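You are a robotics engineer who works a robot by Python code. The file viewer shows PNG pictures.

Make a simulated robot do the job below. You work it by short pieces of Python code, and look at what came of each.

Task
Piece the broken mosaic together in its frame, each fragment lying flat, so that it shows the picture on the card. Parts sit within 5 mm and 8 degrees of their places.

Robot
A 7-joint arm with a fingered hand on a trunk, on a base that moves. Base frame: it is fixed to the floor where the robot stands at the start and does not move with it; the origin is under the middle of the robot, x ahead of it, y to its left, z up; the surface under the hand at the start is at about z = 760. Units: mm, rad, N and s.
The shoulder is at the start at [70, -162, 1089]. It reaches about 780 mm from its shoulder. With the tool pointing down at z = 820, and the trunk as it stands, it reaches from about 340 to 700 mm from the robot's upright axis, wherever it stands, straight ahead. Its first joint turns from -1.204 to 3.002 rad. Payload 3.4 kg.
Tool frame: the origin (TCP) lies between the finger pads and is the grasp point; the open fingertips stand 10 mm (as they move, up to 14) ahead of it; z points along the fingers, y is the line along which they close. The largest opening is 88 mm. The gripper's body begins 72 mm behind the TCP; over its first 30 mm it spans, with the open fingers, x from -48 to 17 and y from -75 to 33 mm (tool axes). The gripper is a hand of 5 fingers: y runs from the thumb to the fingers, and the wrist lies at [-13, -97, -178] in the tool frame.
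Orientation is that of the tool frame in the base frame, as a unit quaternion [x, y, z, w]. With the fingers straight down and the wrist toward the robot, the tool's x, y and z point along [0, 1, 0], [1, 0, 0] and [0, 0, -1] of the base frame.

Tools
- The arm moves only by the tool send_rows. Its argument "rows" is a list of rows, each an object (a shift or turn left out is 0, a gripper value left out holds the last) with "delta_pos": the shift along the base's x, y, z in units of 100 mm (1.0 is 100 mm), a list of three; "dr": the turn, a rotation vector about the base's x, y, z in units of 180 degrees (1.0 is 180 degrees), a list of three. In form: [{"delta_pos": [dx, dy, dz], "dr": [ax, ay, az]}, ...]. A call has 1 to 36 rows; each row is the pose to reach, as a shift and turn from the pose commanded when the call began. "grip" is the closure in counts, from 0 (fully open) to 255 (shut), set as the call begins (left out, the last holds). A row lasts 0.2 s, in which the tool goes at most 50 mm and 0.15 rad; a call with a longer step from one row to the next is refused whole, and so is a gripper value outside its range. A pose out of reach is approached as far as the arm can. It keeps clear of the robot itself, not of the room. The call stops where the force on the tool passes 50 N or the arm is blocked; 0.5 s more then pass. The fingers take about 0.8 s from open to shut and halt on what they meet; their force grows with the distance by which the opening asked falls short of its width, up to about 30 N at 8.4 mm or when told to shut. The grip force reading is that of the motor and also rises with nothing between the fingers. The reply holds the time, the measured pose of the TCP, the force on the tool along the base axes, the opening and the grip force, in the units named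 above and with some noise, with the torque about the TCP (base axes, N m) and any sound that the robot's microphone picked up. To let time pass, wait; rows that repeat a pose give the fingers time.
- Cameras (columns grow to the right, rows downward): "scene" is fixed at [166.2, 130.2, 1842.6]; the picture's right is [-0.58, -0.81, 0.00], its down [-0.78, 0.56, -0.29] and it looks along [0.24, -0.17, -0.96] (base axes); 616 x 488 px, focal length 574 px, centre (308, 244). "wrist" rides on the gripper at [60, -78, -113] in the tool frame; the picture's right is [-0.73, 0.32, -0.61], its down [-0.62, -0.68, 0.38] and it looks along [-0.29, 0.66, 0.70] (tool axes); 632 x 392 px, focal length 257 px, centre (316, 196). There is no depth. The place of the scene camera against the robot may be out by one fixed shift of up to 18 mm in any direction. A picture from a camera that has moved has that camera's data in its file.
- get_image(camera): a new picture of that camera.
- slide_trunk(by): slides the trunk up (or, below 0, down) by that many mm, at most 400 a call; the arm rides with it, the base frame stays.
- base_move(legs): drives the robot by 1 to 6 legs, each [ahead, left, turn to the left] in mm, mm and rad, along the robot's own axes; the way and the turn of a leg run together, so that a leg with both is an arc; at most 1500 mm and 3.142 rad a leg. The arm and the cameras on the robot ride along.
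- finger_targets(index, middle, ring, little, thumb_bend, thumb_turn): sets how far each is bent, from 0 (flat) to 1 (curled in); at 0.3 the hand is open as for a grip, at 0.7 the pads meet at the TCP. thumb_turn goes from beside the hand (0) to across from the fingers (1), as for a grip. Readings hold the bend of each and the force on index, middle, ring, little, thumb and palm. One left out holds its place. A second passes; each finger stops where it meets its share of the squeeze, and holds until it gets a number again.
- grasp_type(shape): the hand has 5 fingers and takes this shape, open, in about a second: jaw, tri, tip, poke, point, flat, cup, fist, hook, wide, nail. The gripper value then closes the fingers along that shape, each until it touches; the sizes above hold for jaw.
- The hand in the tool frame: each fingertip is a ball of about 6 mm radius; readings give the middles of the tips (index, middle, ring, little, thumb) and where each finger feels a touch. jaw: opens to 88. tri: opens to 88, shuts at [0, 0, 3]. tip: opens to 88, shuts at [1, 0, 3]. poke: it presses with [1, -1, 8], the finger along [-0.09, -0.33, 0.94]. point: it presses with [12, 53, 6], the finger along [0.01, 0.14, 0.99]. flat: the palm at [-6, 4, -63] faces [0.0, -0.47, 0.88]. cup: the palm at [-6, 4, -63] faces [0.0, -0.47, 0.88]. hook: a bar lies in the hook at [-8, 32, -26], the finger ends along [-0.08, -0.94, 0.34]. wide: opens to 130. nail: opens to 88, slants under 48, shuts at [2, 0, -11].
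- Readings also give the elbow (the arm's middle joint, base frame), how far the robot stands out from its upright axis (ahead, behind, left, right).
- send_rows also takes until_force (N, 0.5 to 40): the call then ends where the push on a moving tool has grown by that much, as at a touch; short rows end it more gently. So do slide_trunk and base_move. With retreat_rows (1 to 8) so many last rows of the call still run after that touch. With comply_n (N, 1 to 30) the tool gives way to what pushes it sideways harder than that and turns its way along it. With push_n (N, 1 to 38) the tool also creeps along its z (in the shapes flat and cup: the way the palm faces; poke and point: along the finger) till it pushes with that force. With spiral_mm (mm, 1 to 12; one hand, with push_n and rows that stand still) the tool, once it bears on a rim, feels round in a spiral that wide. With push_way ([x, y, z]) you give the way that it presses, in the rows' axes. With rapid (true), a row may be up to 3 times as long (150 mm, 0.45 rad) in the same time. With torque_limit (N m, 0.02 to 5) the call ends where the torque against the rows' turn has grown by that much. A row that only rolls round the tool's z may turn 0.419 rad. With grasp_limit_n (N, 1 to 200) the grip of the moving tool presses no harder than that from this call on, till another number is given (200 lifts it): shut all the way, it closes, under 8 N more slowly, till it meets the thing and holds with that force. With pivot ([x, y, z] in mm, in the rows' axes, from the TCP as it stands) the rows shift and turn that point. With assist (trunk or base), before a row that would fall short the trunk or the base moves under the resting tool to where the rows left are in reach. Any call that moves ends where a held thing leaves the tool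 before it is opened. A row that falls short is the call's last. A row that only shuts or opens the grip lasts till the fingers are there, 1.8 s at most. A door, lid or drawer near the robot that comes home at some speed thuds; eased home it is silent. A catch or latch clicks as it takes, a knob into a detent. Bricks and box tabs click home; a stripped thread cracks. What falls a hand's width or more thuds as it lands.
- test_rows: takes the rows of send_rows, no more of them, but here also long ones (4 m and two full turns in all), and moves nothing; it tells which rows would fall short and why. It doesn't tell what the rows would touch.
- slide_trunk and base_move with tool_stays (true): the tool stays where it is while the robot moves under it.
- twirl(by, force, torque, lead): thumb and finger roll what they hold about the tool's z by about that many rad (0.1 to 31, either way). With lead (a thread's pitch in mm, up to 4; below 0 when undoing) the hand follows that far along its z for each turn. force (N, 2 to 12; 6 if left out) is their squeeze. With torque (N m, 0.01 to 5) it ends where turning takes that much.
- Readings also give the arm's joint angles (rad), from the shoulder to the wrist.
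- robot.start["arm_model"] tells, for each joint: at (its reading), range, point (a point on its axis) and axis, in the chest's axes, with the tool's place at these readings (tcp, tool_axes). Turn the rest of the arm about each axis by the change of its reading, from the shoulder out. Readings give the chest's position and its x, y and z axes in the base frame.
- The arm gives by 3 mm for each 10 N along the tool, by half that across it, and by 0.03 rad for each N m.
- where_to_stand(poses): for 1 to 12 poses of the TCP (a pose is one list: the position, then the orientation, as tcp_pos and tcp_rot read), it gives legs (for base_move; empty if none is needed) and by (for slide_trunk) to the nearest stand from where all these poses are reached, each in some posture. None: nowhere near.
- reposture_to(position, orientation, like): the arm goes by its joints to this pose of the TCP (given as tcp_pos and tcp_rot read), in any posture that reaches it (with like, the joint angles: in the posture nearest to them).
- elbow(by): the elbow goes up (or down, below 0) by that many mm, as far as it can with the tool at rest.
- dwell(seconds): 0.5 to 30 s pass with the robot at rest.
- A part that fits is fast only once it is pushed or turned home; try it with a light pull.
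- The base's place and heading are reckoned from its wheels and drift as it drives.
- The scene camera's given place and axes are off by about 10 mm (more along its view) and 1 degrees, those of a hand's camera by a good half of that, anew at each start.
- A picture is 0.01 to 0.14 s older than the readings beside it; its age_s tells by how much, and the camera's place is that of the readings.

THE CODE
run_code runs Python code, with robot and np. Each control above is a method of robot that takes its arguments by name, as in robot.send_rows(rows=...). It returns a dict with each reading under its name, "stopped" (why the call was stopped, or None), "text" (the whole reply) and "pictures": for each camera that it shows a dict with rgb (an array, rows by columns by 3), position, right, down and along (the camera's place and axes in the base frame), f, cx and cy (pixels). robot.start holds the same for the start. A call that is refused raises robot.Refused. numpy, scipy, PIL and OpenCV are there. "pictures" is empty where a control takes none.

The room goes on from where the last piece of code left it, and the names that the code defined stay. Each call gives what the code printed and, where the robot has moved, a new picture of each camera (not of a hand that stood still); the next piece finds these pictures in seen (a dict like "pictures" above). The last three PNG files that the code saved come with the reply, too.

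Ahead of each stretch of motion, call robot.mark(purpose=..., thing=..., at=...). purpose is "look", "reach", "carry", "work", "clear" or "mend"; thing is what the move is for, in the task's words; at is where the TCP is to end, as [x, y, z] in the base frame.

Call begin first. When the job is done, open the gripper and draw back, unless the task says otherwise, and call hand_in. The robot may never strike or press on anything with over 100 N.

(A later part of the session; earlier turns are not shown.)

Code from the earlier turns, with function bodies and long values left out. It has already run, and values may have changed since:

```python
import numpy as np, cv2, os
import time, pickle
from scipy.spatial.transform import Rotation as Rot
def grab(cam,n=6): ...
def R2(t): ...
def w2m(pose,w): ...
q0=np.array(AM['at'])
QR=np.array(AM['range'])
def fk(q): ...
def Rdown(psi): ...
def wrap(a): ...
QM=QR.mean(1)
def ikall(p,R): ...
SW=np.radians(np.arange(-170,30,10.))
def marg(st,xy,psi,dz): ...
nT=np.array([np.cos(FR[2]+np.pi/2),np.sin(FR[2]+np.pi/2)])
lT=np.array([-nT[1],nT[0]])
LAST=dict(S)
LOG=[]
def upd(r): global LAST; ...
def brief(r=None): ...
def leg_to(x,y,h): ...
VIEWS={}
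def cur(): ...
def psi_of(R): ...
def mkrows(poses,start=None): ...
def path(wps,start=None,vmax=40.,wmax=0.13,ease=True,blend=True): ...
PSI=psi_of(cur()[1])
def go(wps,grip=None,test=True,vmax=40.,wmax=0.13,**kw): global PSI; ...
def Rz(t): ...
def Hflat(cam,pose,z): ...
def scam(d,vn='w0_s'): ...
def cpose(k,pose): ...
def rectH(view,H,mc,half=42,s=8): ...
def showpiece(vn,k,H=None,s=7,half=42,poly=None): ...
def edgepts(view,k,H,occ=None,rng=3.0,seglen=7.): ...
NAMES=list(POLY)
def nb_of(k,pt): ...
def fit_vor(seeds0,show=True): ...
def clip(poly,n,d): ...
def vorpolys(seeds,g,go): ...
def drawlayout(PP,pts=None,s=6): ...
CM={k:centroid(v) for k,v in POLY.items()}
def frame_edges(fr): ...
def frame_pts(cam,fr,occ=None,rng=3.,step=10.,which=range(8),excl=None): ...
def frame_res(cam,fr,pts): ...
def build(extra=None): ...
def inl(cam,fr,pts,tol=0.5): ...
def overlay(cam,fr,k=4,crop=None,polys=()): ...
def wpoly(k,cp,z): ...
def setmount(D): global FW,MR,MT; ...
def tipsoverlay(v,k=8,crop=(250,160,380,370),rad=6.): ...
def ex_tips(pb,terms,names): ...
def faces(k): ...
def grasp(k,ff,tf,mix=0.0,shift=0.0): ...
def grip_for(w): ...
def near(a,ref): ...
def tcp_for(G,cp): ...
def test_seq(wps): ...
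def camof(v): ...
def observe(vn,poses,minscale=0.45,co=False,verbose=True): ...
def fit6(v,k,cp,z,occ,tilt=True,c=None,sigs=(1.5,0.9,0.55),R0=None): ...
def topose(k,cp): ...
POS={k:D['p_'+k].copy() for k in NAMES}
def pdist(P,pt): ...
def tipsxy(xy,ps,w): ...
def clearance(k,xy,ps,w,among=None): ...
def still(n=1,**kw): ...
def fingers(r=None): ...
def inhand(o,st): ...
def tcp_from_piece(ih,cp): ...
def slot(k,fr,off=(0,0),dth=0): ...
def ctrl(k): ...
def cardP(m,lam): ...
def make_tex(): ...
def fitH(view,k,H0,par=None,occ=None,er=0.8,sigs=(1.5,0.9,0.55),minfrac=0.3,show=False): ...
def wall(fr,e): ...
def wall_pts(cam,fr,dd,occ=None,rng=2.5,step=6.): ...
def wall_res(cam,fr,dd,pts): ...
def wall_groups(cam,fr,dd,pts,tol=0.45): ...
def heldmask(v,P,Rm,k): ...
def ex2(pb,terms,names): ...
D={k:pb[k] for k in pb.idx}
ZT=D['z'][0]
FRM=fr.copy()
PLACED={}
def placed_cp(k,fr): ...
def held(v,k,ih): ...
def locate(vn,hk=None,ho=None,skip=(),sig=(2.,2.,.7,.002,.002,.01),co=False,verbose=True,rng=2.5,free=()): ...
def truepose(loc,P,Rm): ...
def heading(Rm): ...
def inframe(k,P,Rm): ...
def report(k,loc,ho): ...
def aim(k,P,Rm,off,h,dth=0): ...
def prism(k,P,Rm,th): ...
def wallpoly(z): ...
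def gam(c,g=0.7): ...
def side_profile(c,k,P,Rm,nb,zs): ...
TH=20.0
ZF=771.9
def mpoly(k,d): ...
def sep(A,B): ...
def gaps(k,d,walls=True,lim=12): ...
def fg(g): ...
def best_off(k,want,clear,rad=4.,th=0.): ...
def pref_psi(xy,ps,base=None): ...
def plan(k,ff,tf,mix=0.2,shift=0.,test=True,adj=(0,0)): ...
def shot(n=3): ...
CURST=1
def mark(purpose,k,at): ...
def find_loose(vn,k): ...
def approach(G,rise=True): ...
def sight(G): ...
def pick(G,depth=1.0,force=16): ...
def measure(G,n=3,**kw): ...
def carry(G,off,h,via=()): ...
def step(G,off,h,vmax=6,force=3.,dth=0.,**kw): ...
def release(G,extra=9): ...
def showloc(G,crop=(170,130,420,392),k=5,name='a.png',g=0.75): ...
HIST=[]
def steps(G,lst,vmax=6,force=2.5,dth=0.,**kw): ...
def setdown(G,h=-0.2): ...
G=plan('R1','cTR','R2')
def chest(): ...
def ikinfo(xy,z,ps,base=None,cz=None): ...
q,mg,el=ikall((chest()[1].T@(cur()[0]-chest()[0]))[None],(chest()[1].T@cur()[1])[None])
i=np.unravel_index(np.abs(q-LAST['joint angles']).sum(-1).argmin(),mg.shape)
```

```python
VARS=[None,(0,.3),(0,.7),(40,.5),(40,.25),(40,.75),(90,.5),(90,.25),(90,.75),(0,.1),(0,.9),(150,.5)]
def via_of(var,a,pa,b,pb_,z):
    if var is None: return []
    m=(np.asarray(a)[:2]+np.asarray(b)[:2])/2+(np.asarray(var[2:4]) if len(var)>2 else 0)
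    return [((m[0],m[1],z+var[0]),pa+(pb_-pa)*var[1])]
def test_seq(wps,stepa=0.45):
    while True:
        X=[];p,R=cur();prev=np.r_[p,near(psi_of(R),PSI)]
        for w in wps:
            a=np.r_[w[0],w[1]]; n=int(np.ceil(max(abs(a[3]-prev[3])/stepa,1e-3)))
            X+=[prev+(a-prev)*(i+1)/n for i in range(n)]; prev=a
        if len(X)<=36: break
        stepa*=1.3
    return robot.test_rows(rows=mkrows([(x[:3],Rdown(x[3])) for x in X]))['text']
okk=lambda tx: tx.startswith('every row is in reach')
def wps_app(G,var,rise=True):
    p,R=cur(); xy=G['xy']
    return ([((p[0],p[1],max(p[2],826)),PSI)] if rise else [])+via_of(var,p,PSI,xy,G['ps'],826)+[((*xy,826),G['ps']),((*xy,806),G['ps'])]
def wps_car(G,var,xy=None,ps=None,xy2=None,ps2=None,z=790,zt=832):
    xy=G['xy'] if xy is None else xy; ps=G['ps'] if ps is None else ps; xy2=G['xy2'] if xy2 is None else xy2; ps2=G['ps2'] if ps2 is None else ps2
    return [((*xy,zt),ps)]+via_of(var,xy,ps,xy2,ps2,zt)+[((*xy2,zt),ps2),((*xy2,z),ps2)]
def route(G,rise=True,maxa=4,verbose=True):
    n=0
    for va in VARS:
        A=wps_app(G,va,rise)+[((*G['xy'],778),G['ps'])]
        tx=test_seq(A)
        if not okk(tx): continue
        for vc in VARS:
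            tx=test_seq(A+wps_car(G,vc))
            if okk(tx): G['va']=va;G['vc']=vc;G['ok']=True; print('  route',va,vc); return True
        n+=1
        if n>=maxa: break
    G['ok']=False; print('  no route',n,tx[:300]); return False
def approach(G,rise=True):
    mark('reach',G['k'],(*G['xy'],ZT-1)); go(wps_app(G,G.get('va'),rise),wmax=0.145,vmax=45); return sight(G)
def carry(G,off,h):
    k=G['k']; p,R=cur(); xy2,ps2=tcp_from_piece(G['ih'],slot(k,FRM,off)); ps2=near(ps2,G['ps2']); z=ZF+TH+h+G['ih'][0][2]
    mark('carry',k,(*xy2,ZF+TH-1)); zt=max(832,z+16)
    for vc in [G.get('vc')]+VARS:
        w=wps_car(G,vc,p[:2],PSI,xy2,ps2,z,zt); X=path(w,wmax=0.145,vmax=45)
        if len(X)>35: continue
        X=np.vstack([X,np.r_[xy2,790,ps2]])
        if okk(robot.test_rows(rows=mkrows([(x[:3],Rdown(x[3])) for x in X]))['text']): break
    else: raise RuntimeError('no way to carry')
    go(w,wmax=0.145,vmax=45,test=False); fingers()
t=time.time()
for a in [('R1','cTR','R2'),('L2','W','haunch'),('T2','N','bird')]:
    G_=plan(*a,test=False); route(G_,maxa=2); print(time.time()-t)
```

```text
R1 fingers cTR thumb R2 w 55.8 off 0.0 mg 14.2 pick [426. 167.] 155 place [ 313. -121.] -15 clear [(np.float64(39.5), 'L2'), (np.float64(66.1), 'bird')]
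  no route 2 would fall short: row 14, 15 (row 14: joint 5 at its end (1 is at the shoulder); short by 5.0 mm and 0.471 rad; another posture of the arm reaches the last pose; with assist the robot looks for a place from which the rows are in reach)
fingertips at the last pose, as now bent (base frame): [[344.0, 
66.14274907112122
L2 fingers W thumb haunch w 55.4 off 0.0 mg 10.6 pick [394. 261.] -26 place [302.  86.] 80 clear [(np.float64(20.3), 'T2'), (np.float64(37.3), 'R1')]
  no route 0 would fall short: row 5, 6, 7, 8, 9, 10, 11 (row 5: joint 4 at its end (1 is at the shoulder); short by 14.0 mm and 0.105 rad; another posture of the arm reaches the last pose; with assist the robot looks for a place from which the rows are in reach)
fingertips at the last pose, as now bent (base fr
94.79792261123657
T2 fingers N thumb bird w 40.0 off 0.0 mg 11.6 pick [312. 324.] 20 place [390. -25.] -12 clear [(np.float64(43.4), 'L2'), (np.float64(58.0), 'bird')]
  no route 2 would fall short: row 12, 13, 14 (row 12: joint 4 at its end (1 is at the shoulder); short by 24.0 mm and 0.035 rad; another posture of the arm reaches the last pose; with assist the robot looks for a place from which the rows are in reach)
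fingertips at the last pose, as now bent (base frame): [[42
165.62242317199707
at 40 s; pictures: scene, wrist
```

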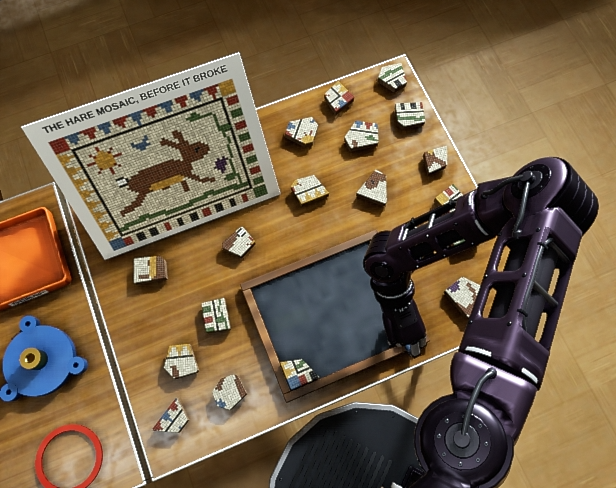

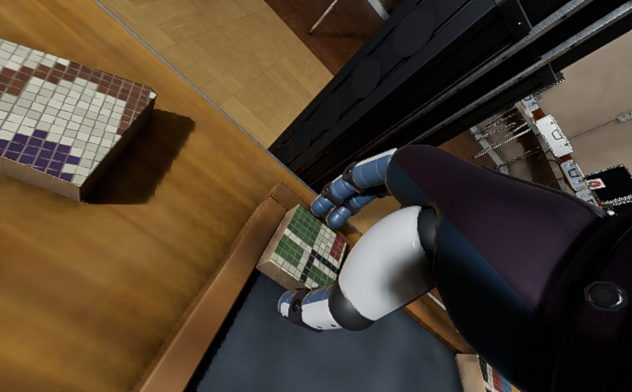

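```python
def sim(q,X,cp,Ca,wq=np.ones(7),sub=3,kn=0.0,qn=None,lim=0.02):
    """follow poses X (x,y,z,psi) by least joint motion; gives q path and worst miss"""
    q=np.array(q,float); Q=[q.copy()]; worst=0
    pp,RR,_,_=fk(q); prev=np.r_[Ca@pp+cp,near(psi_of(Ca@RR),X[0][3])]
    for x in X:
        n=int(np.ceil(max(np.linalg.norm((x-prev)[:3])/25,abs(x[3]-prev[3])/0.08,1)))
        for i in range(n):
            y=prev+(x-prev)*(i+1)/n; p=Ca.T@(y[:3]-cp); R=Ca.T@Rdown(y[3])
            for it in range(4):
                pp,RR,ax,pt=fk(q); M=R@RR.T
                e=np.r_[(p-pp)/300,0.5*np.array([M[2,1]-M[1,2],M[0,2]-M[2,0],M[1,0]-M[0,1]])]
                if it>0 and np.linalg.norm(e)<3e-3: break
                Jm=np.vstack([np.cross(ax,pp-pt).T/300,ax.T]); free=1/wq.copy()
                for _2 in range(3):
                    Jp=(Jm*free).T@np.linalg.inv((Jm*free)@Jm.T+1e-4*np.eye(6)); dq=Jp@e
                    if kn and it==0: z=kn*(qn-q)*(free>0); dq+=z-Jp@(Jm@z)
                    hit=(free>0)&((q+dq<QR[:,0]+lim)|(q+dq>QR[:,1]-lim))
                    if not hit.any(): break
                    free[hit]=0
                q=np.clip(q+dq*min(1,0.3/np.abs(dq).max()),QR[:,0]+lim,QR[:,1]-lim)
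            worst=max(worst,np.linalg.norm(e)); Q.append(q.copy())
            if worst>0.08: return np.array(Q),worst
        prev=x
    return np.array(Q),worst
def ps_l(l): return psi_of(Rot.from_quat(l['tcp_rot']).as_matrix())
pairs=[(i,i+1) for i in range(len(LOG)-1) if np.linalg.norm(np.subtract(LOG[i]['tcp_pos'],LOG[i+1]['tcp_pos']))>80]
for i,j in pairs:
    a,b=LOG[i],LOG[j]; pa=near(ps_l(a),1.5);pb_=near(ps_l(b),1.5); zt=828
    X=[np.r_[a['tcp_pos'][:2],zt,pa],np.r_[b['tcp_pos'][:2],zt,pb_],np.r_[b['tcp_pos'],pb_]] if a['tcp_pos'][2]<850 else [np.r_[b['tcp_pos'],pb_]]
    print('real',b['joint angles'],'from',a['joint angles'])
    for kn,qn in ((0,None),(0.03,QM),(0.03,q0)):
        Q,w=sim(a['joint angles'],X,np.array(a['chest position']),np.array(a['chest axes']).T,kn=kn,qn=qn); print('   ',kn,Q[-1].round(2),round(w,3))
```

```text
real [1.785, 1.253, -2.183, 2.229, 0.674, -1.045, 1.478] from [2.08, 0.963, -1.93, 2.367, 1.171, -1.307, 1.473]
    0 [ 1.76  1.26 -2.16  2.22  0.67 -1.04  1.47] 0.0
    0.03 [ 1.49  1.3  -1.84  2.22  0.68 -1.1   1.38] 0.0
    0.03 [ 1.76  1.26 -2.16  2.22  0.67 -1.04  1.47] 0.0
real [1.436, 0.836, -2.121, 1.62, 0.62, -0.969, 1.866] from [1.785, 1.253, -2.183, 2.229, 0.674, -1.045, 1.478]
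    0 [ 1.44  0.83 -2.13  1.61  0.62 -0.96  1.87] 0.0
    0.03 [ 1.25  0.89 -1.83  1.61  0.58 -1.05  1.71] 0.0
    0.03 [ 1.43  0.84 -2.12  1.61  0.62 -0.96  1.86] 0.0
real [1.4, 1.044, -2.147, 1.979, 1.953, -0.915, -1.754] from [1.349, 0.749, -2.084, 1.593, 0.578, -1.051, 1.977]
    0 [ 1.48  1.02 -2.27  1.99  1.99 -0.86 -1.78] 0.003
    0.03 [ 0.74  1.11 -1.31  1.99  1.71 -1.26 -1.65] 0.003
    0.03 [ 1.34  1.07 -2.07  1.99  1.91 -0.95 -1.73] 0.003
real [1.368, 0.606, -2.005, 1.157, 2.309, -0.536, -1.059] from [1.363, 0.997, -2.161, 1.95, 1.934, -0.878, -1.756]
    0 [ 1.36  0.61 -2.    1.16  2.31 -0.54 -1.06] 0.003
    0.03 [ 1.    0.63 -1.28  1.16  1.66 -0.85 -0.85] 0.003
    0.03 [ 1.25  0.64 -1.76  1.16  2.05 -0.63 -0.95] 0.002
real [1.285, 1.639, -2.164, 2.079, 1.773, -1.108, -2.229] from [1.272, 0.562, -1.936, 1.035, 2.32, -0.56, -1.141]
    0 [ 1.32  1.63 -2.21  2.06  1.77 -1.1  -2.24] 0.003
    0.03 [ 0.5   1.62 -1.43  2.06  1.8  -1.05 -2.25] 0.003
    0.03 [ 1.19  1.62 -2.09  2.06  1.78 -1.09 -2.24] 0.003
at 40 s; pictures: none, as the robot has not moved
```

```python
def qmarg(Q): return np.minimum(Q-QR[:,0],QR[:,1]-Q).min()
def toX(w): return [np.r_[a,b] for a,b in w]
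def variants(a,b):
    d=np.asarray(b)[:2]-np.asarray(a)[:2]; out=[None]
    for dz in (0,50,110):
        for f in (.5,.25,.75,.05,.95):
            for o in ((0,0),tuple(-.3*d),tuple(.3*d),(60,0),(40,60),(40,-60)):
                if not(dz==0 and f==.5 and o==(0,0)): out.append((dz,f,*o))
    def cost(v):
        if v is None: return 0
        m=(np.asarray(a)[:2]+np.asarray(b)[:2])/2+v[2:4]
        return np.hypot(np.linalg.norm(m-a[:2]),v[0])+np.hypot(np.linalg.norm(m-b[:2]),v[0])-np.linalg.norm(d)+200*abs(v[1]-.5)
    return sorted(out,key=cost)
def leg_search(q,a,pa,b,pb_,zt,zend,cp,Ca,nmax=90,tol=0.012):
    for var in variants(np.asarray(a),np.asarray(b))[:nmax]:
        w=[((*a[:2],zt),pa)]+via_of(var,a,pa,b,pb_,zt)+[((*b[:2],zt),pb_),((*b[:2],zend),pb_)]
        Q,ws=sim(q,toX(w),cp,Ca,lim=0.05)
        if ws<tol: yield var,Q
def offline(G,q,a,pa,cp,Ca,na=2,nmax=90):
    for i,(va,Qa) in enumerate(leg_search(q,a,pa,G['xy'],G['ps'],826,778,cp,Ca,nmax)):
        for vc,Qc in leg_search(Qa[-1],G['xy'],G['ps'],G['xy2'],G['ps2'],832,790,cp,Ca,nmax):
            return va,vc,Qa,Qc
        if i+1>=na: break
t=time.time(); cp,Ca=chest()
for a in [('T2','bird','N'),('R1','cTR','R2'),('R1','R2','cTR'),('R1','E','head'),('L2','W','haunch'),('L2','haunch','W')]:
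    G_=plan(*a,test=False); res=offline(G_,LAST['joint angles'],cur()[0],PSI,cp,Ca,na=1)
    print('   ',res and (res[0],res[1],res[2][-1].round(2),res[3][-1].round(2)),round(time.time()-t))
```

```text
T2 fingers bird thumb N w 40.0 off 1.5 mg 5.9 pick [311. 322.] 199 place [388. -26.] 167 clear [(np.float64(49.1), 'L2'), (np.float64(50.8), 'bird')]
    (None, None, array([ 1.36,  0.05, -2.2 ,  0.9 ,  2.37, -1.36, -2.37]), array([ 1.53,  1.05, -2.41,  1.36,  2.33, -1.19, -2.53])) 0
R1 fingers cTR thumb R2 w 55.8 off 0.0 mg 14.2 pick [426. 167.] 155 place [ 313. -121.] -15 clear [(np.float64(39.5), 'L2'), (np.float64(66.1), 'bird')]
    (None, None, array([ 1.25,  0.65, -1.89,  1.01,  2.28, -1.26, -2.11]), array([ 1.34,  1.71, -2.49,  2.27, -0.13, -1.04,  2.21])) 0
R1 fingers R2 thumb cTR w 55.9 off 0.0 mg 14.1 pick [427. 167.] -22 place [ 311. -121.] 168 clear [(np.float64(49.2), 'L2'), (np.float64(66.7), 'bird')]
    (None, (50, 0.5, 0, 0), array([ 1.5 ,  0.55, -2.38,  1.81,  0.75, -1.29,  2.57]), array([ 1.64,  1.41, -2.51,  1.62,  2.08, -1.18, -2.55])) 1
R1 fingers E thumb head w 43.1 off 0.0 mg 19.0 pick [427. 168.] 68 place [ 312. -122.] -102 clear [(np.float64(33.8), 'L2'), (np.float64(88.8), 'belly')]
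    None 7
L2 fingers W thumb haunch w 55.4 off 0.0 mg 10.6 pick [394. 261.] -26 place [302.  86.] 80 clear [(np.float64(20.3), 'T2'), (np.float64(37.3), 'R1')]
    (None, None, array([ 1.52,  0.2 , -2.39,  1.63,  1.03, -1.3 ,  2.69]), array([ 1.39,  1.32, -2.33,  2.15,  0.39, -0.27,  0.65])) 7
L2 fingers haunch thumb W w 55.6 off 0.0 mg 10.1 pick [392. 262.] 159 place [301.  85.] -94 clear [(np.float64(18.4), 'T2'), (np.float64(41.5), 'bird')]
    None 16
at 40 s; pictures: none, as the robot has not moved
```

```python
def score(Q):
    m=np.minimum(Q-QR[:,0],QR[:,1]-Q)
    return min(m[:,4].min()-0.2,m[:,3].min(),m[:,6].min(),np.abs(Q[:,5]).min()*1.0+0.0 if np.ptp(Q[:,4])>1.2 else 1,0.25)
def leg_best(q,a,pa,b,pb_,zt,zend,cp,Ca,nmax=90,want=0.1):
    out=[]
    for var,Q in leg_search(q,a,pa,b,pb_,zt,zend,cp,Ca,nmax):
        s=score(Q); out.append((s,var,Q))
        if sum(o[0]>=want for o in out)>=3: break
    return [o for o in out if o[0]>=want]+sorted([o for o in out if o[0]<want],key=lambda o:-o[0])
def route(G,rise=True,tries=4):
    cp,Ca=chest(); p,R=cur(); n=0
    for sa,va,Qa in leg_best(LAST['joint angles'],p,PSI,G['xy'],G['ps'],826,778,cp,Ca)[:3]:
        A=wps_app(G,va,rise)+[((*G['xy'],778),G['ps'])]
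        for sc_,vc,Qc in leg_best(Qa[-1],G['xy'],G['ps'],G['xy2'],G['ps2'],832,790,cp,Ca)[:tries]:
            tx=test_seq(A+wps_car(G,vc))
            print('   try',va and np.round(va,2).tolist(),round(sa,2),vc and np.round(vc,2).tolist(),round(sc_,2),tx.split('\n')[0][:100])
            if okk(tx): G['va']=va;G['vc']=vc;G['ok']=True; return True
        if not okk(test_seq(A)): print('   approach fails')
        else: break
    G['ok']=False; return False
t=time.time()
for a in [('R1','cTR','R2'),('R1','R2','cTR'),('L2','W','haunch')]:
    G_=plan(*a,test=False); route(G_); print(round(time.time()-t))
```

```text
R1 fingers cTR thumb R2 w 55.8 off 0.0 mg 14.2 pick [426. 167.] 155 place [ 313. -121.] -15 clear [(np.float64(39.5), 'L2'), (np.float64(66.1), 'bird')]
   try None 0.25 None 0.12 would fall short: row 12, 13 (row 12: joint 3, 6 at its end (1 is at the shoulder); short by 18.0 mm
   try None 0.25 [0.0, 0.5, 33.97, 86.49] 0.12 would fall short: row 13, 14 (row 13: joint 3, 6 at its end (1 is at the shoulder); short by 24.0 mm
   try None 0.25 [0.0, 0.5, 40.0, 60.0] 0.12 would fall short: row 13, 14 (row 13: joint 3, 6 at its end (1 is at the shoulder); short by 23.0 mm
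8
R1 fingers R2 thumb cTR w 55.9 off 0.0 mg 14.1 pick [427. 167.] -22 place [ 311. -121.] 168 clear [(np.float64(49.2), 'L2'), (np.float64(66.7), 'bird')]
   try None 0.23 [50.0, 0.5, 0.0, 0.0] 0.25 would fall short: row 9, 10, 11, 12, 13 (row 9: joint 6, 7 at its end (1 is at the shoulder); short 
   try None 0.23 [50.0, 0.5, 60.0, 0.0] 0.25 would fall short: row 9, 10, 11, 12, 13 (row 9: joint 6, 7 at its end (1 is at the shoulder); short 
   try None 0.23 [50.0, 0.5, 40.0, -60.0] 0.25 would fall short: row 9, 10, 11, 12, 13 (row 9: joint 6, 7 at its end (1 is at the shoulder); short 
   approach fails
   try [0.0, 0.5, -65.58, -78.94] 0.13 [50.0, 0.5, 0.0, 0.0] 0.25 would fall short: row 9, 10, 11, 12, 13 (row 9: joint 6, 7 at its end (1 is at the shoulder); short 
   try [0.0, 0.5, -65.58, -78.94] 0.13 [50.0, 0.5, 60.0, 0.0] 0.25 would fall short: row 9, 10, 11, 12, 13 (row 9: joint 6, 7 at its end (1 is at the shoulder); short 
   try [0.0, 0.5, -65.58, -78.94] 0.13 [50.0, 0.5, 40.0, -60.0] 0.25 would fall short: row 9, 10, 11, 12, 13 (row 9: joint 6, 7 at its end (1 is at the shoulder); short 
   approach fails
   try [0.0, 0.5, 65.58, 78.94] 0.25 [50.0, 0.5, 0.0, 0.0] 0.25 would fall short: row 9, 10, 11, 12, 13 (row 9: joint 6, 7 at its end (1 is at the shoulder); short 
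   try [0.0, 0.5, 65.58, 78.94] 0.25 [50.0, 0.5, 60.0, 0.0] 0.25 would fall short: row 9, 10, 11, 12, 13 (row 9: joint 6, 7 at its end (1 is at the shoulder); short 
   try [0.0, 0.5, 65.58, 78.94] 0.25 [50.0, 0.5, 40.0, -60.0] 0.25 would fall short: row 9, 10, 11, 12, 13 (row 9: joint 6, 7 at its end (1 is at the shoulder); short 
   approach fails
44
L2 fingers W thumb haunch w 55.4 off 0.0 mg 10.6 pick [394. 261.] -26 place [302.  86.] 80 clear [(np.float64(20.3), 'T2'), (np.float64(37.3), 'R1')]
   try None 0.17 None 0.18 would fall short: row 9, 10, 11, 12, 13 (row 9: joint 3 at its end (1 is at the shoulder); short by 
   try None 0.17 [0.0, 0.5, 27.57, 52.61] 0.23 would fall short: row 9, 10, 11, 12, 13 (row 9: joint 3 at its end (1 is at the shoulder); short by 
   try None 0.17 [0.0, 0.5, 40.0, 60.0] 0.24 would fall short: row 9, 10, 11, 12, 13 (row 9: joint 3 at its end (1 is at the shoulder); short by 
   try None 0.17 [0.0, 0.5, -27.57, -52.61] 0.08 would fall short: row 9, 10, 11, 12, 13 (row 9: joint 3 at its end (1 is at the shoulder); short by 
   approach fails
   try [0.0, 0.5, 55.48, 107.38] 0.25 None 0.18 would fall short: row 9, 10, 11, 12, 13 (row 9: joint 3, 6 at its end (1 is at the shoulder); short 
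   try [0.0, 0.5, 55.48, 107.38] 0.25 [0.0, 0.5, 27.57, 52.61] 0.23 would fall short: row 9, 10, 11, 12, 13 (row 9: joint 3, 6 at its end (1 is at the shoulder); short 
   try [0.0, 0.5, 55.48, 107.38] 0.25 [0.0, 0.5, 40.0, 60.0] 0.24 would fall short: row 9, 10, 11, 12, 13 (row 9: joint 3, 6 at its end (1 is at the shoulder); short 
   try [0.0, 0.5, 55.48, 107.38] 0.25 [0.0, 0.5, -27.57, -52.61] 0.08 would fall short: row 9, 10, 11, 12, 13 (row 9: joint 3, 6 at its end (1 is at the shoulder); short 
   approach fails
   try [0.0, 0.5, 40.0, 60.0] 0.25 None 0.18 would fall short: row 9, 10, 11, 12, 13 (row 9: joint 3, 6, 7 at its end (1 is at the shoulder); sho
   try [0.0, 0.5, 40.0, 60.0] 0.25 [0.0, 0.5, 27.57, 52.61] 0.23 would fall short: row 9, 10, 11, 12, 13 (row 9: joint 3, 6, 7 at its end (1 is at the shoulder); sho
   try [0.0, 0.5, 40.0, 60.0] 0.25 [0.0, 0.5, 40.0, 60.0] 0.24 would fall short: row 9, 10, 11, 12, 13 (row 9: joint 3, 6, 7 at its end (1 is at the shoulder); sho
   try [0.0, 0.5, 40.0, 60.0] 0.25 [0.0, 0.5, -27.57, -52.61] 0.08 would fall short: row 9, 10, 11, 12, 13 (row 9: joint 3, 6, 7 at its end (1 is at the shoulder); sho
   approach fails
89
at 40 s; pictures: scene, wrist
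```

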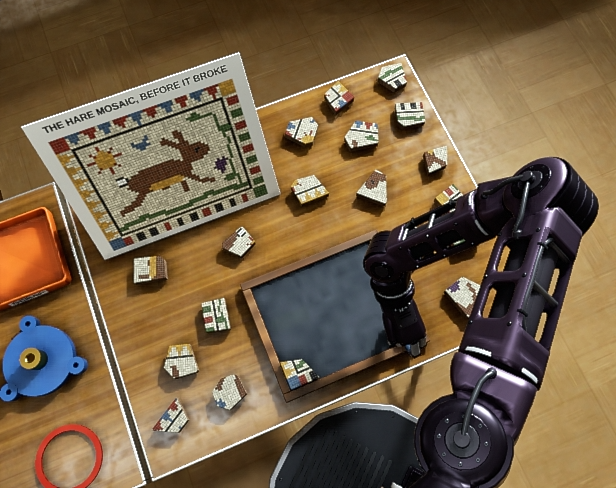

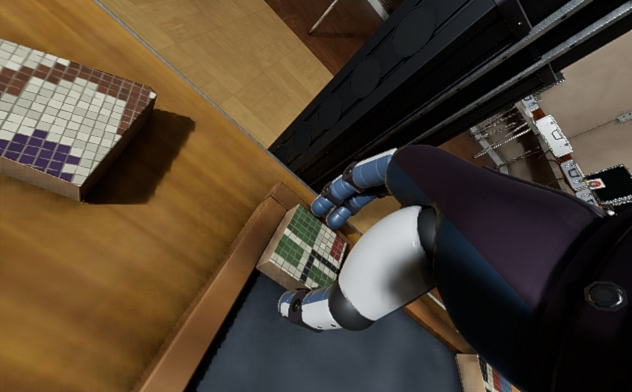

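```python
def onfloor(a,b): return a*nT+b*lT
STS=np.array([[*onfloor(a,b),np.radians(h)] for a in range(-375,1,25) for b in range(-450,551,25) for h in range(-60,61,10) if (a<=-150 or (-30+a*1.2<=b<=150-a*1.0)) and (a<=-75 or -30<=h<=15)])
print(len(STS))
OPT={'cTL':[('W','T1'),('L1','N')],'T1':[('tail','N')],'T2':[('bird','N')],'T3':[('head','N'),('bird','cTR')],'cTR':[('T3','E'),('R1','N')],'L1':[('W','tail'),('L2','cTL')],'R1':[('head','E'),('R2','cTR')],'L2':[('W','haunch')],'R2':[('paw','E')],'B1':[('haunch','S')],'B2':[('belly','S')],'B3':[('paw','S')],
'tail':[('haunch','T1')],'bird':[('tail','T3'),('belly','T2')],'head':[('bird','R1')],'haunch':[('L2','belly'),('B1','tail')],'belly':[('haunch','paw'),('B2','bird')],'paw':[('belly','R2'),('B3','head')]}
def gopts(k): return [o for a in OPT[k] for o in (a,a[::-1])]
def pm(k,o,dz,ST=STS):
    G=grasp(k,*o,0.2); xy,ps=tcp_for(G,POS[k]); xy2,ps2=tcp_for(G,slot(k,FRM))
    f=lambda xy,ps:np.minimum(marg(ST,xy,ps-0.08,dz),marg(ST,xy,ps+0.08,dz))
    return f(xy,ps),f(xy2,ps2),ps,ps2
def stxt(s): return '(n %d l %d h %d)'%(round(s[:2]@nT),round(s[:2]@lT),round(np.degrees(s[2])))
def common(ks,dzs=(-230,-320,-410),top=4,ST=STS):
    for dz in dzs:
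        M=[];O=[]
        for k in ks:
            m=np.array([np.minimum(*pm(k,o,dz,ST)[:2]) for o in gopts(k)]); M.append(m.max(0)); O.append(m.argmax(0))
        M=np.array(M); sc=M.min(0)+0.1*M.mean(0)
        for i in np.argsort(-sc)[:top]: print(dz,stxt(ST[i]),[(k,gopts(k)[O[j][i]],round(float(M[j,i]),2)) for j,k in enumerate(ks)])
common(['T2','R1','L2'])
for k in ['T2','R1','L2']: common([k],top=1)
```

```text
6130
-230 (n -300 l 125 h 60) [('T2', ('N', 'bird'), 0.4), ('R1', ('E', 'head'), 0.43), ('L2', ('W', 'haunch'), 0.37)]
-230 (n -300 l 100 h 60) [('T2', ('N', 'bird'), 0.42), ('R1', ('E', 'head'), 0.43), ('L2', ('W', 'haunch'), 0.36)]
-230 (n -300 l 175 h 50) [('T2', ('N', 'bird'), 0.38), ('R1', ('E', 'head'), 0.43), ('L2', ('W', 'haunch'), 0.36)]
-230 (n -300 l 200 h 50) [('T2', ('N', 'bird'), 0.33), ('R1', ('E', 'head'), 0.41), ('L2', ('W', 'haunch'), 0.36)]
-320 (n -300 l 250 h 50) [('T2', ('N', 'bird'), 0.37), ('R1', ('E', 'head'), 0.35), ('L2', ('W', 'haunch'), 0.33)]
-320 (n -275 l 250 h 50) [('T2', ('N', 'bird'), 0.28), ('R1', ('E', 'head'), 0.38), ('L2', ('W', 'haunch'), 0.36)]
-320 (n -275 l 325 h 40) [('T2', ('N', 'bird'), 0.26), ('R1', ('E', 'head'), 0.37), ('L2', ('W', 'haunch'), 0.31)]
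-320 (n -275 l 225 h 50) [('T2', ('N', 'bird'), 0.32), ('R1', ('E', 'head'), 0.41), ('L2', ('W', 'haunch'), 0.25)]
-410 (n -275 l 75 h 60) [('T2', ('N', 'bird'), 0.45), ('R1', ('E', 'head'), 0.3), ('L2', ('W', 'haunch'), 0.29)]
-410 (n -275 l 100 h 60) [('T2', ('N', 'bird'), 0.44), ('R1', ('E', 'head'), 0.32), ('L2', ('W', 'haunch'), 0.28)]
-410 (n -275 l 125 h 60) [('T2', ('N', 'bird'), 0.44), ('R1', ('E', 'head'), 0.33), ('L2', ('W', 'haunch'), 0.28)]
-410 (n -175 l 475 h 0) [('T2', ('N', 'bird'), 0.36), ('R1', ('E', 'head'), 0.3), ('L2', ('W', 'haunch'), 0.27)]
-230 (n -375 l 100 h 60) [('T2', ('N', 'bird'), 0.59)]
-320 (n -350 l 175 h 60) [('T2', ('N', 'bird'), 0.58)]
-410 (n -325 l 0 h 60) [('T2', ('N', 'bird'), 0.58)]
-230 (n -150 l 425 h 20) [('R1', ('E', 'head'), 0.46)]
-320 (n -175 l 400 h 20) [('R1', ('E', 'head'), 0.56)]
-410 (n -175 l 400 h 30) [('R1', ('E', 'head'), 0.53)]
-230 (n -325 l 100 h 60) [('L2', ('W', 'haunch'), 0.39)]
-320 (n -300 l 175 h 60) [('L2', ('W', 'haunch'), 0.37)]
-410 (n -325 l 75 h 60) [('L2', ('W', 'haunch'), 0.39)]
at 40 s; pictures: none, as the robot has not moved
```

```python
def mkG(k,o,base,mix=0.2,adj=(0,0),shift=0.):
    G=grasp(k,*o,mix,shift); xy,ps=tcp_for(G,POS[k]); xy2,ps2=tcp_for(G,slot(k,FRM))
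    G.update(xy=xy,xy2=xy2,ps=pref_psi(xy,ps,list(base))+2*np.pi*adj[0],ps2=pref_psi(xy2,ps2,list(base))+2*np.pi*adj[1]); return G
def simseq(seq,base,cz,q=None,zup=840,verbose=True):
    """from the present posture: rise, drive, slide the trunk, then the fragments"""
    cp0,Ca0=chest(); p,R=cur()
    if q is None:
        Q,w=sim(LAST['joint angles'],[np.r_[p[:2],zup,PSI]],cp0,Ca0); q=Q[-1]
    else: cp0=np.r_[0,0,q[1]]; q=q[0]
    cp=np.r_[base[:2],cp0[2]]; Ca=Rz(base[2]); pp,RR,_,_=fk(q); a=Ca@pp+cp; pa=pref_psi(a[:2],psi_of(Ca@RR),list(base))
    cp[2]=cz; Q,w=sim(q,[np.r_[a,pa]],cp,Ca); q=Q[-1]; worst=9
    if verbose: print('after the move',a.round(),round(np.degrees(pa)),q.round(2),round(w,3))
    for k,o in seq:
        G=mkG(k,o,base); zs=max(a[2],826)
        Qa,wa=sim(q,[np.r_[a[:2],zs,pa],np.r_[G['xy'],826,G['ps']],np.r_[G['xy'],778,G['ps']]],cp,Ca)
        Qc,wc=sim(Qa[-1],[np.r_[G['xy'],832,G['ps']],np.r_[G['xy2'],832,G['ps2']],np.r_[G['xy2'],790,G['ps2']]],cp,Ca)
        ma=np.minimum(Qa-QR[:,0],QR[:,1]-Qa).min(0);mc=np.minimum(Qc-QR[:,0],QR[:,1]-Qc).min(0)
        worst=min(worst,ma.min()-10*(wa>0.012),mc.min()-10*(wc>0.012))
        if verbose: print(k,o,round(np.degrees(G['ps'])),round(np.degrees(G['ps2'])),'app j%d %.2f %.3f'%(ma.argmin()+1,ma.min(),wa),Qa[-1].round(2),'| car j%d %.2f %.3f'%(mc.argmin()+1,mc.min(),wc),Qc[-1].round(2))
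        q=Qc[-1]; a=np.r_[G['xy2'],790]; pa=G['ps2']
    Q,w=sim(q,[np.r_[a[:2],zup,pa]],cp,Ca)
    return worst,(Q[-1],cz)
seq=[('T2',('N','bird')),('L2',('W','haunch')),('R1',('E','head'))]
for n_,l_,h_,cz in ((-290,240,50,1098),(-300,175,50,1040),(-300,125,60,1060)):
    print(n_,l_,h_,cz); simseq(seq,np.r_[onfloor(n_,l_),np.radians(h_)],cz)
```

```text
-290 240 50 1098
after the move [117. 199. 841.] 191 [ 0.89  1.9  -1.41  2.32  1.98 -1.39 -2.18] 0.0
T2 ('N', 'bird') 20 -12 app j6 0.02 0.038 [-0.98  2.54 -0.48  2.14  2.79  0.76  0.15] | car j2 0.02 0.040 [ 0.13  1.94 -1.55  1.47  2.13  0.18  0.52]
L2 ('W', 'haunch') -26 80 app j5 0.03 0.101 [-0.82  2.46 -0.8   1.86  2.83  0.32  0.66] | car j5 0.03 0.101 [-0.84  2.46 -0.78  1.84  2.83  0.31  0.66]
R1 ('E', 'head') 68 -102 app j5 0.03 0.003 [-1.02  2.   -0.57  1.1   0.95  0.93  0.93] | car j5 0.02 0.003 [-0.95  2.01 -1.09  1.31  2.8  -0.41  1.65]
-300 175 50 1040
after the move [ 92. 138. 841.] 191 [ 0.58  2.07 -1.02  2.36  2.19 -1.39 -2.27] 0.0
T2 ('N', 'bird') 20 -12 app j6 0.02 0.111 [-0.55  2.54 -0.5   2.11  2.78  0.35  0.  ] | car j2 0.03 0.103 [-0.55  2.54 -0.5   2.08  2.78  0.33  0.01]
L2 ('W', 'haunch') -26 80 app j2 0.03 0.095 [-0.66  2.52 -0.83  1.79  2.81  0.12  0.61] | car j2 0.05 0.093 [-0.7   2.52 -0.8   1.76  2.81  0.11  0.63]
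R1 ('E', 'head') 68 -102 app j2 0.02 0.003 [ 1.16  1.6  -1.52  1.16  2.34 -0.85 -1.1 ] | car j6 0.03 0.003 [ 0.72  1.97 -1.48  1.46  1.43 -1.29  2.28]
-300 125 60 1060
after the move [ 93. 150. 841.] 201 [ 0.63  2.01 -1.11  2.35  2.12 -1.37 -2.24] 0.0
T2 ('N', 'bird') 20 -12 app j2 0.02 0.107 [-0.65  2.54 -0.59  2.02  2.8   0.37  0.21] | car j2 0.02 0.110 [-0.62  2.54 -0.6   2.03  2.8   0.35  0.21]
L2 ('W', 'haunch') -26 80 app j2 0.02 0.088 [-0.77  2.5  -0.88  1.75  2.79  0.11  0.84] | car j2 0.07 0.086 [-0.8   2.5  -0.85  1.7   2.79  0.07  0.85]
R1 ('E', 'head') 68 -102 app j2 0.03 0.003 [-0.77  2.   -0.7   1.12  0.85  0.83  1.13] | car j5 0.02 0.003 [-0.79  2.12 -1.24  1.46  2.82 -0.49  1.74]
at 40 s; pictures: none, as the robot has not moved
```

```python
def score(Q):
    m=np.minimum(Q-QR[:,0],QR[:,1]-Q); m0=m[0]
    mm=np.where(m.min(0)>=m0-0.02,np.maximum(m.min(0),0.15),m.min(0))   # a start near a limit is no fault of the way
    return min(mm.min(),m[:,4].min()-0.2,np.abs(Q[:,5]).min() if np.ptp(Q[:,4])>1.2 else 1,0.25)
def simseq(seq,base,cz,q=None,zup=840,verbose=True):
    cp0,Ca0=chest(); p,R=cur()
    if q is None:
        Q,w=sim(LAST['joint angles'],[np.r_[p[:2],zup,PSI]],cp0,Ca0); q=Q[-1]
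    else: cp0=np.r_[0,0,q[1]]; q=q[0]
    cp=np.r_[base[:2],cp0[2]]; Ca=Rz(base[2]); pp,RR,_,_=fk(q); a=Ca@pp+cp; pa=pref_psi(a[:2],psi_of(Ca@RR),list(base))
    cp[2]=cz; Q,w=sim(q,[np.r_[a,pa]],cp,Ca); q=Q[-1]; worst=9
    if verbose: print('after the move',a.round(),round(np.degrees(pa)),q.round(2),round(w,3))
    for k,o in seq:
        G=mkG(k,o,base)
        A=leg_best(q,a,pa,G['xy'],G['ps'],826,778,cp,Ca,want=0.14)
        if not A: print(k,'no approach'); return
        sa,va,Qa=A[0]
        C=leg_best(Qa[-1],G['xy'],G['ps'],G['xy2'],G['ps2'],832,790,cp,Ca,want=0.14)
        if not C: print(k,'no carry'); return
        sc_,vc,Qc=C[0]; f=lambda v:v and np.round(v,2).tolist()
        if verbose: print(k,o,round(np.degrees(G['ps'])),round(np.degrees(G['ps2'])),'app',f(va),'%.2f'%sa,Qa[-1].round(2),'| car',f(vc),'%.2f'%sc_,Qc[-1].round(2))
        q=Qc[-1]; a=np.r_[G['xy2'],790]; pa=G['ps2']
    Q,w=sim(q,[np.r_[a[:2],zup,pa]],cp,Ca)
    return (Q[-1],cz)
t=time.time()
for n_,l_,h_,cz in ((-290,240,50,1098),(-300,175,50,1040)):
    print(n_,l_,h_,cz); simseq(seq,np.r_[onfloor(n_,l_),np.radians(h_)],cz); print(time.time()-t)
```

```text
-290 240 50 1098
after the move [117. 199. 841.] 191 [ 0.89  1.9  -1.41  2.32  1.98 -1.39 -2.18] 0.0
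T2 ('N', 'bird') 20 -12 app [0.0, 0.5, 58.75, 37.59] 0.15 [ 0.81  1.62 -1.42  2.16  0.47 -0.93  1.6 ] | car None 0.25 [ 0.81  1.98 -1.85  1.47  0.94 -0.15  1.42]
L2 ('W', 'haunch') -26 80 app [110.0, 0.5, 40.0, -60.0] 0.25 [-0.82  1.88  0.05  1.84  0.84 -1.03  2.23] | car [0.0, 0.5, 27.57, 52.61] 0.25 [ 0.79  1.97 -1.82  1.47 -0.01  0.79  1.05]
R1 ('E', 'head') 68 -102 app None 0.25 [ 0.48  1.64 -1.24  1.1  -0.26  0.75  1.57] | car [50.0, 0.05, -34.53, -87.03] 0.03 [ 0.31  1.89 -1.59  1.31  1.69 -0.83  2.22]
10.48999309539795
-300 175 50 1040
after the move [ 92. 138. 841.] 191 [ 0.58  2.07 -1.02  2.36  2.19 -1.39 -2.27] 0.0
T2 ('N', 'bird') 20 -12 app [0.0, 0.5, 66.01, 55.94] 0.15 [ 0.17  1.36 -0.34  2.1   0.71 -1.27  1.22] | car None 0.08 [ 0.37  2.06 -1.38  1.61  1.08 -0.25  1.46]
L2 ('W', 'haunch') -26 80 app [0.0, 0.5, 40.0, -60.0] 0.16 [-0.86  2.01  0.28  1.75  1.06 -1.13  2.08] | car None 0.14 [-0.12  2.12 -1.21  1.61  0.58  0.83  0.79]
R1 ('E', 'head') 68 -102 app None 0.25 [-0.75  2.05 -0.51  1.16  0.59  0.79  1.25] | car None 0.25 [ 0.28  2.   -1.31  1.46  1.63 -1.09  2.29]
17.096978425979614
at 40 s; pictures: none, as the robot has not moved
```

```python
def rise(z=845):
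    p,R=cur(); go([((p[0],p[1],z),PSI)],vmax=45,test=False)
def drive(n_,l_,h_,cz=None):
    global PSI,CURST
    h0=LAST['robot x, y, heading'][2]
    r=upd(robot.base_move(legs=[leg_to(*onfloor(n_,l_),np.radians(h_))])); PSI+=LAST['robot x, y, heading'][2]-h0; brief(); print('  base',LAST['robot x, y, heading'],stxt(np.array(LAST['robot x, y, heading'])))
    CURST+=1
    if cz is not None and abs(cz-LAST['chest position'][2])>15:
        r=upd(robot.slide_trunk(by=float(cz-LAST['chest position'][2]),tool_stays=True)); brief()
    PSI=pref_psi(cur()[0][:2],psi_of(cur()[1]))
rise(845)
mark('reach','T2',(*POS['T2'][:2],ZT-1))
drive(-300,200,50,1062)
vn=shot(3)
```

```text
t 40.8 stop None tcp [208.7, -100.0, 844.9] psi 169.5 z-axis [ 0.005 -0.003 -1.   ] F [-0.2, 0.7, 0.7] w 49.8 gf 0.1 q [1.311, 1.751, -2.039, 2.182, 1.772, -1.272, -2.19] chest z 1187.1
t 42.9 stop None tcp [94.6, 157.2, 845.1] psi -169.0 z-axis [ 0.003  0.    -1.   ] F [-0.5, -0.1, -0.1] w 49.8 gf 0.1 q [1.309, 1.751, -2.04, 2.18, 1.772, -1.272, -2.19] chest z 1187.5
  base [-254.3, 262.5, 0.873] (n -306 l 199 h 50)
t 45.1 stop None tcp [94.1, 156.5, 845.9] psi -169.0 z-axis [ 0.003  0.    -1.   ] F [-0.5, 0.9, 0.5] w 49.8 gf 0.1 q [1.381, 1.826, -1.979, 2.244, 1.805, -1.401, -2.161] chest z 1156.5
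at 45 s; pictures: scene, wrist
```

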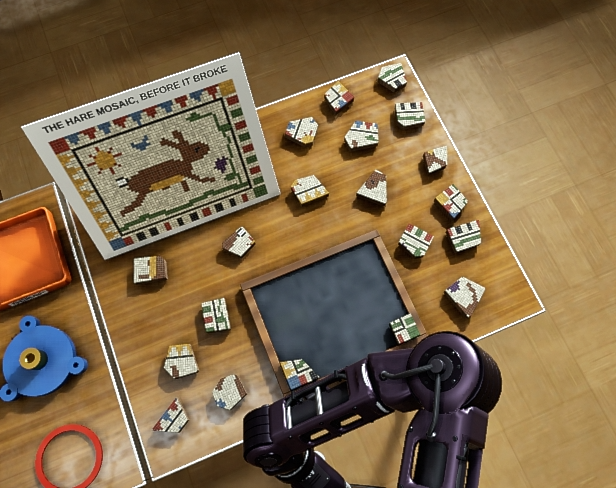

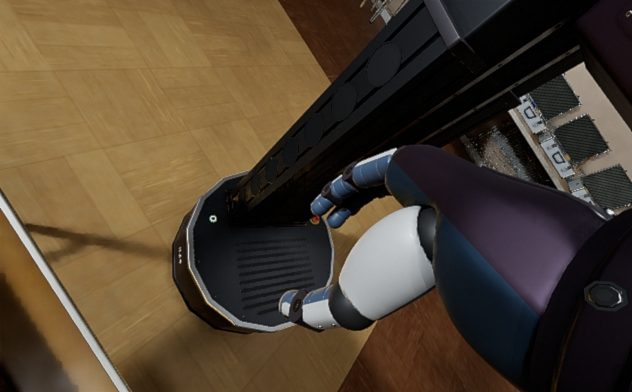

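```python
def scene_check(ks=None,verbose=True):
    s_=grab('scene',4); s_['state']=dict(LAST); VIEWS['cur_s']=s_; c=scam(D,'cur_s'); out={}
    for k in ks or NAMES:
        cp,z=(placed_cp(k,FR_S),ZF+TH) if k in PLACED else (POS_S[k],ZT)
        def fH(p,k=k,z=z): return Hflat(c,topose(k,p),z)
        o=fitH(s_,k,fH(cp),par=(cp,fH,np.r_[.01,.01,1e-4]),sigs=(1.0,0.55))
        if o is None or o['rms']>0.36*o['con']: out[k]=None; continue
        out[k]=o['p']
    if verbose:
        for k,p in out.items():
            if p is None: print(k,'hidden?',end='; ')
            elif k in PLACED: d=inframe_s(k,p); print(k,'in frame',d[:2].round(1),round(np.degrees(d[2]),1),'(wrist',PLACED[k][:2].round(1),round(np.degrees(PLACED[k][2]),1),')',end='; ')
            elif np.linalg.norm(p[:2]-POS_S[k][:2])>1.2: print(k,'moved',(p[:2]-POS_S[k][:2]).round(1),end='; ')
        print()
    return out
def inframe_s(k,p): return np.r_[w2m(FR_S[:3],p[:2])-CM[k],wrap(p[2]-FR_S[2])]
FR_S=FRM.copy(); POS_S={k:POS[k].copy() for k in NAMES}
out=scene_check()
G=mkG('T2',('N','bird'),LAST['robot x, y, heading']); cp,Ca=chest(); p,R=cur(); dzt=1062-cp[2]
print(np.degrees(PSI),np.degrees(G['ps']))
cands=[]
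for var in variants(p,np.r_[G['xy'],0])[:90]:
    w=via_of(var,p,PSI,G['xy'],G['ps'],875)+[((*G['xy'],806-dzt),G['ps'])]
    Q,ws=sim(LAST['joint angles'],toX(w),cp,Ca,lim=0.005)
    if ws<0.012 and score(Q)>0.14:
        tx=test_seq(w); print(var and np.round(var,2),round(score(Q),2),Q[-1].round(2),tx[:90])
        if okk(tx): cands.append((w,Q)); break
```

```text
cBL in frame [-0.1 -0.4] 0.6 (wrist [-0.5 -0.5] 0.4 ); cBR in frame [ 1.  -0.5] 0.4 (wrist [ 1.1 -0.6] 0.2 ); 
190.96139226151232 19.5547854252012
None 0.15 [ 1.48  1.57 -1.78  2.13  0.75 -1.1   1.36] every row is in reach
fingertips at the last pose, as now bent (base frame): [[340.0, 341.
at 45 s; pictures: scene, wrist
```

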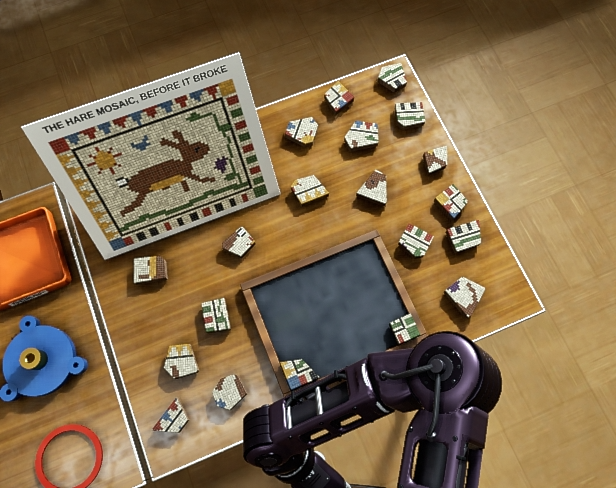

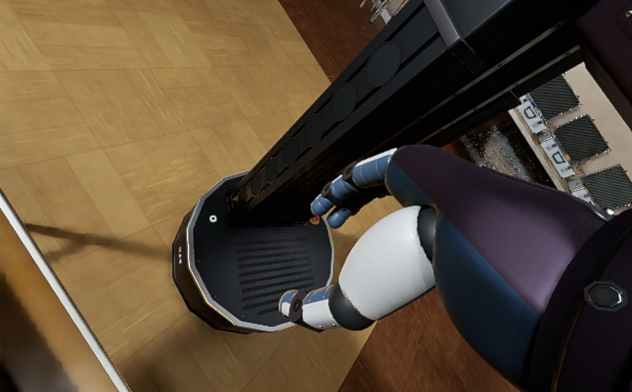

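```python
def rebase(loc,frac=1.0):
    global FRM
    e=loc['e']*frac; p0=loc['p0'][:2]
    def T(cp): return np.r_[p0+R2(-e[5])@(cp[:2]-p0-e[:2]),cp[2]-e[5]]
    FRM=np.r_[T(FRM[:3]),FRM[3:]]
    for k in POS: POS[k]=T(POS[k])
    print('  frame now',FRM[:2].round(1),round(np.degrees(FRM[2]),2))
go(cands[0][0],wmax=0.145,vmax=45)
vn=shot(3); loc=locate(vn,sig=(10,10,.7,.002,.002,.03),co=14); rebase(loc)
r=upd(robot.slide_trunk(by=float(807-cur()[0][2]))); brief()
G=mkG('T2',('N','bird'),LAST['robot x, y, heading']); o=sight(G)
```

```text
t 50.2 stop None tcp [315.0, 325.6, 900.1] psi 19.5 z-axis [-0.005  0.003 -1.   ] F [1.1, -0.4, 0.2] w 49.8 gf 0.1 q [1.157, 1.56, -1.454, 2.128, 0.756, -1.101, 1.36] chest z 1156.9
   no fit bird (np.float32(23.8), 59.4)
   no fit L2 (np.float32(25.9), 54.3)
  loc e [1.67 2.1  0.41] [0.04 0.   0.33] sd [0.52 0.5  0.3 ] 0.15 T2:0.1 R1:0.7 wall3(3):1.1
  moved {'T2': ([-0.1, 0.2], 0.1), 'R1': ([0.2, 0.4], 0.1)}
  frame now [306.1 -17.7] -102.32
t 52.0 stop None tcp [314.4, 326.7, 809.7] psi 19.5 z-axis [-0.004  0.005 -1.   ] F [0.3, 0.2, 0.1] w 49.8 gf 0.1 q [1.157, 1.564, -1.449, 2.129, 0.761, -1.103, 1.353] chest z 1064.0
  seen T2 [312.4 324.3 781. ] -70.5 deg expected [312.8 322.7] -70.5 rms 8.6 con 48.5
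at 52 s; pictures: scene, wrist
```

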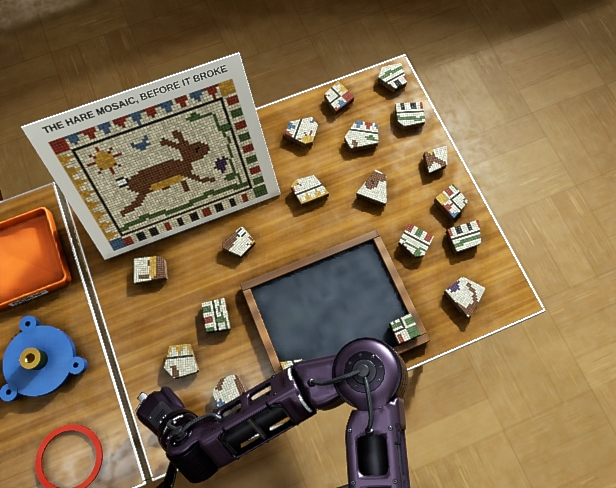

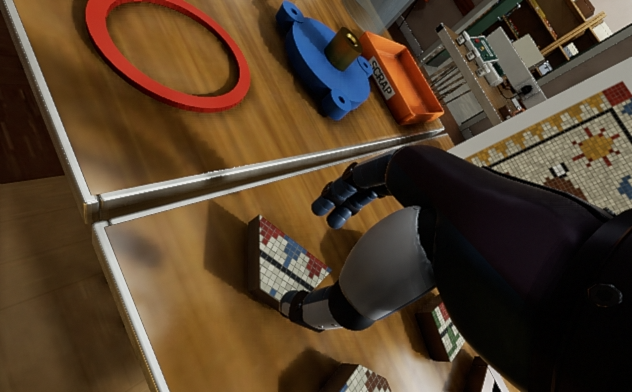

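```python
def route_c(G):
    cp,Ca=chest(); A=[((*G['xy'],778),G['ps'])]; Qa,_=sim(LAST['joint angles'],toX(A),cp,Ca)
    for sc_,vc,Qc in leg_best(Qa[-1],G['xy'],G['ps'],G['xy2'],G['ps2'],832,790,cp,Ca,want=0.14)[:5]:
        tx=test_seq(A+wps_car(G,vc)); print('   try',vc and np.round(vc,2).tolist(),round(sc_,2),Qc[-1].round(2),tx.split('\n')[0][:100])
        if okk(tx): G['vc']=vc; return True
    return False
assert route_c(G)
pick(G)
carry(G,(0,-1.5),13)
measure(G,rng=4); showloc(G,(0,0,420,392),4)
```

```text
try None 0.25 [ 1.14  2.03 -1.78  1.55  1.15 -0.5   1.02] every row is in reach
t 53.6 stop None tcp [310.8, 321.0, 779.4] psi 19.7 z-axis [ 0.003 -0.002 -1.   ] F [0.0, -0.2, -0.1] w 52.6 gf 0.1 q [1.093, 1.548, -1.496, 2.117, 0.656, -1.049, 1.433] chest z 1064.0
t 55.2 stop None tcp [310.9, 321.0, 779.6] psi 19.7 z-axis [ 0.002 -0.001 -1.   ] F [0.3, -0.2, 1.1] w 32.3 gf 16.1 q [1.093, 1.548, -1.494, 2.117, 0.656, -1.049, 1.433] chest z 1064.0
  ff [7.3, 7.6, 0.0, 0.0, 14.9, 0.0] tips [[6.7, 22.1, 3.8], [-7.5, 22.4, 2.2], [-0.1, -23.7, 3.5]] touch [[7.0, 18.8, 3.4], [-7.2, 18.8, 3.1], None, None, [-0.2, -20.7, 2.8]]
  in hand [ 1.3   1.74 -0.92] tilt [0.1 0.3] turned -0.2 rms 7.9 con 48.4
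t 58.1 stop None tcp [382.3, -28.0, 804.2] psi -12.3 z-axis [-0.    -0.003 -1.   ] F [0.6, -0.1, -1.0] w 31.9 gf 15.9 q [1.161, 2.079, -1.735, 1.592, 1.168, -0.56, 0.974] chest z 1062.7
  ff [7.6, 8.0, 0.1, 0.0, 15.7, 0.2] tips [[6.7, 22.1, 3.8], [-7.5, 22.4, 2.2], [-0.2, -24.9, 2.5]] touch [[6.7, 18.8, 2.6], [-6.7, 19.1, 3.7], None, None, [1.0, -21.6, 1.0]]
  loc e [-0.7  -1.54 -0.51] [ 0.   -0.1  -0.15] sd [0.28 0.16 0.36] 0.14 tail:0.9 wall6(13):0.3 wall7(11):0.2
  moved {'tail': ([-2.0, 0.1], -0.2)}
  held T2 off 1.24 -4.52 mm -0.25 deg over bed 12.63 tilt [-0.1 -0.3] rms 9.7 sd [0.14 0.14 0.24]
  gaps {'N': 5.91} in hand [ 1.51  1.77 -0.85]
at 58 s; pictures: scene, wrist, a.png
```

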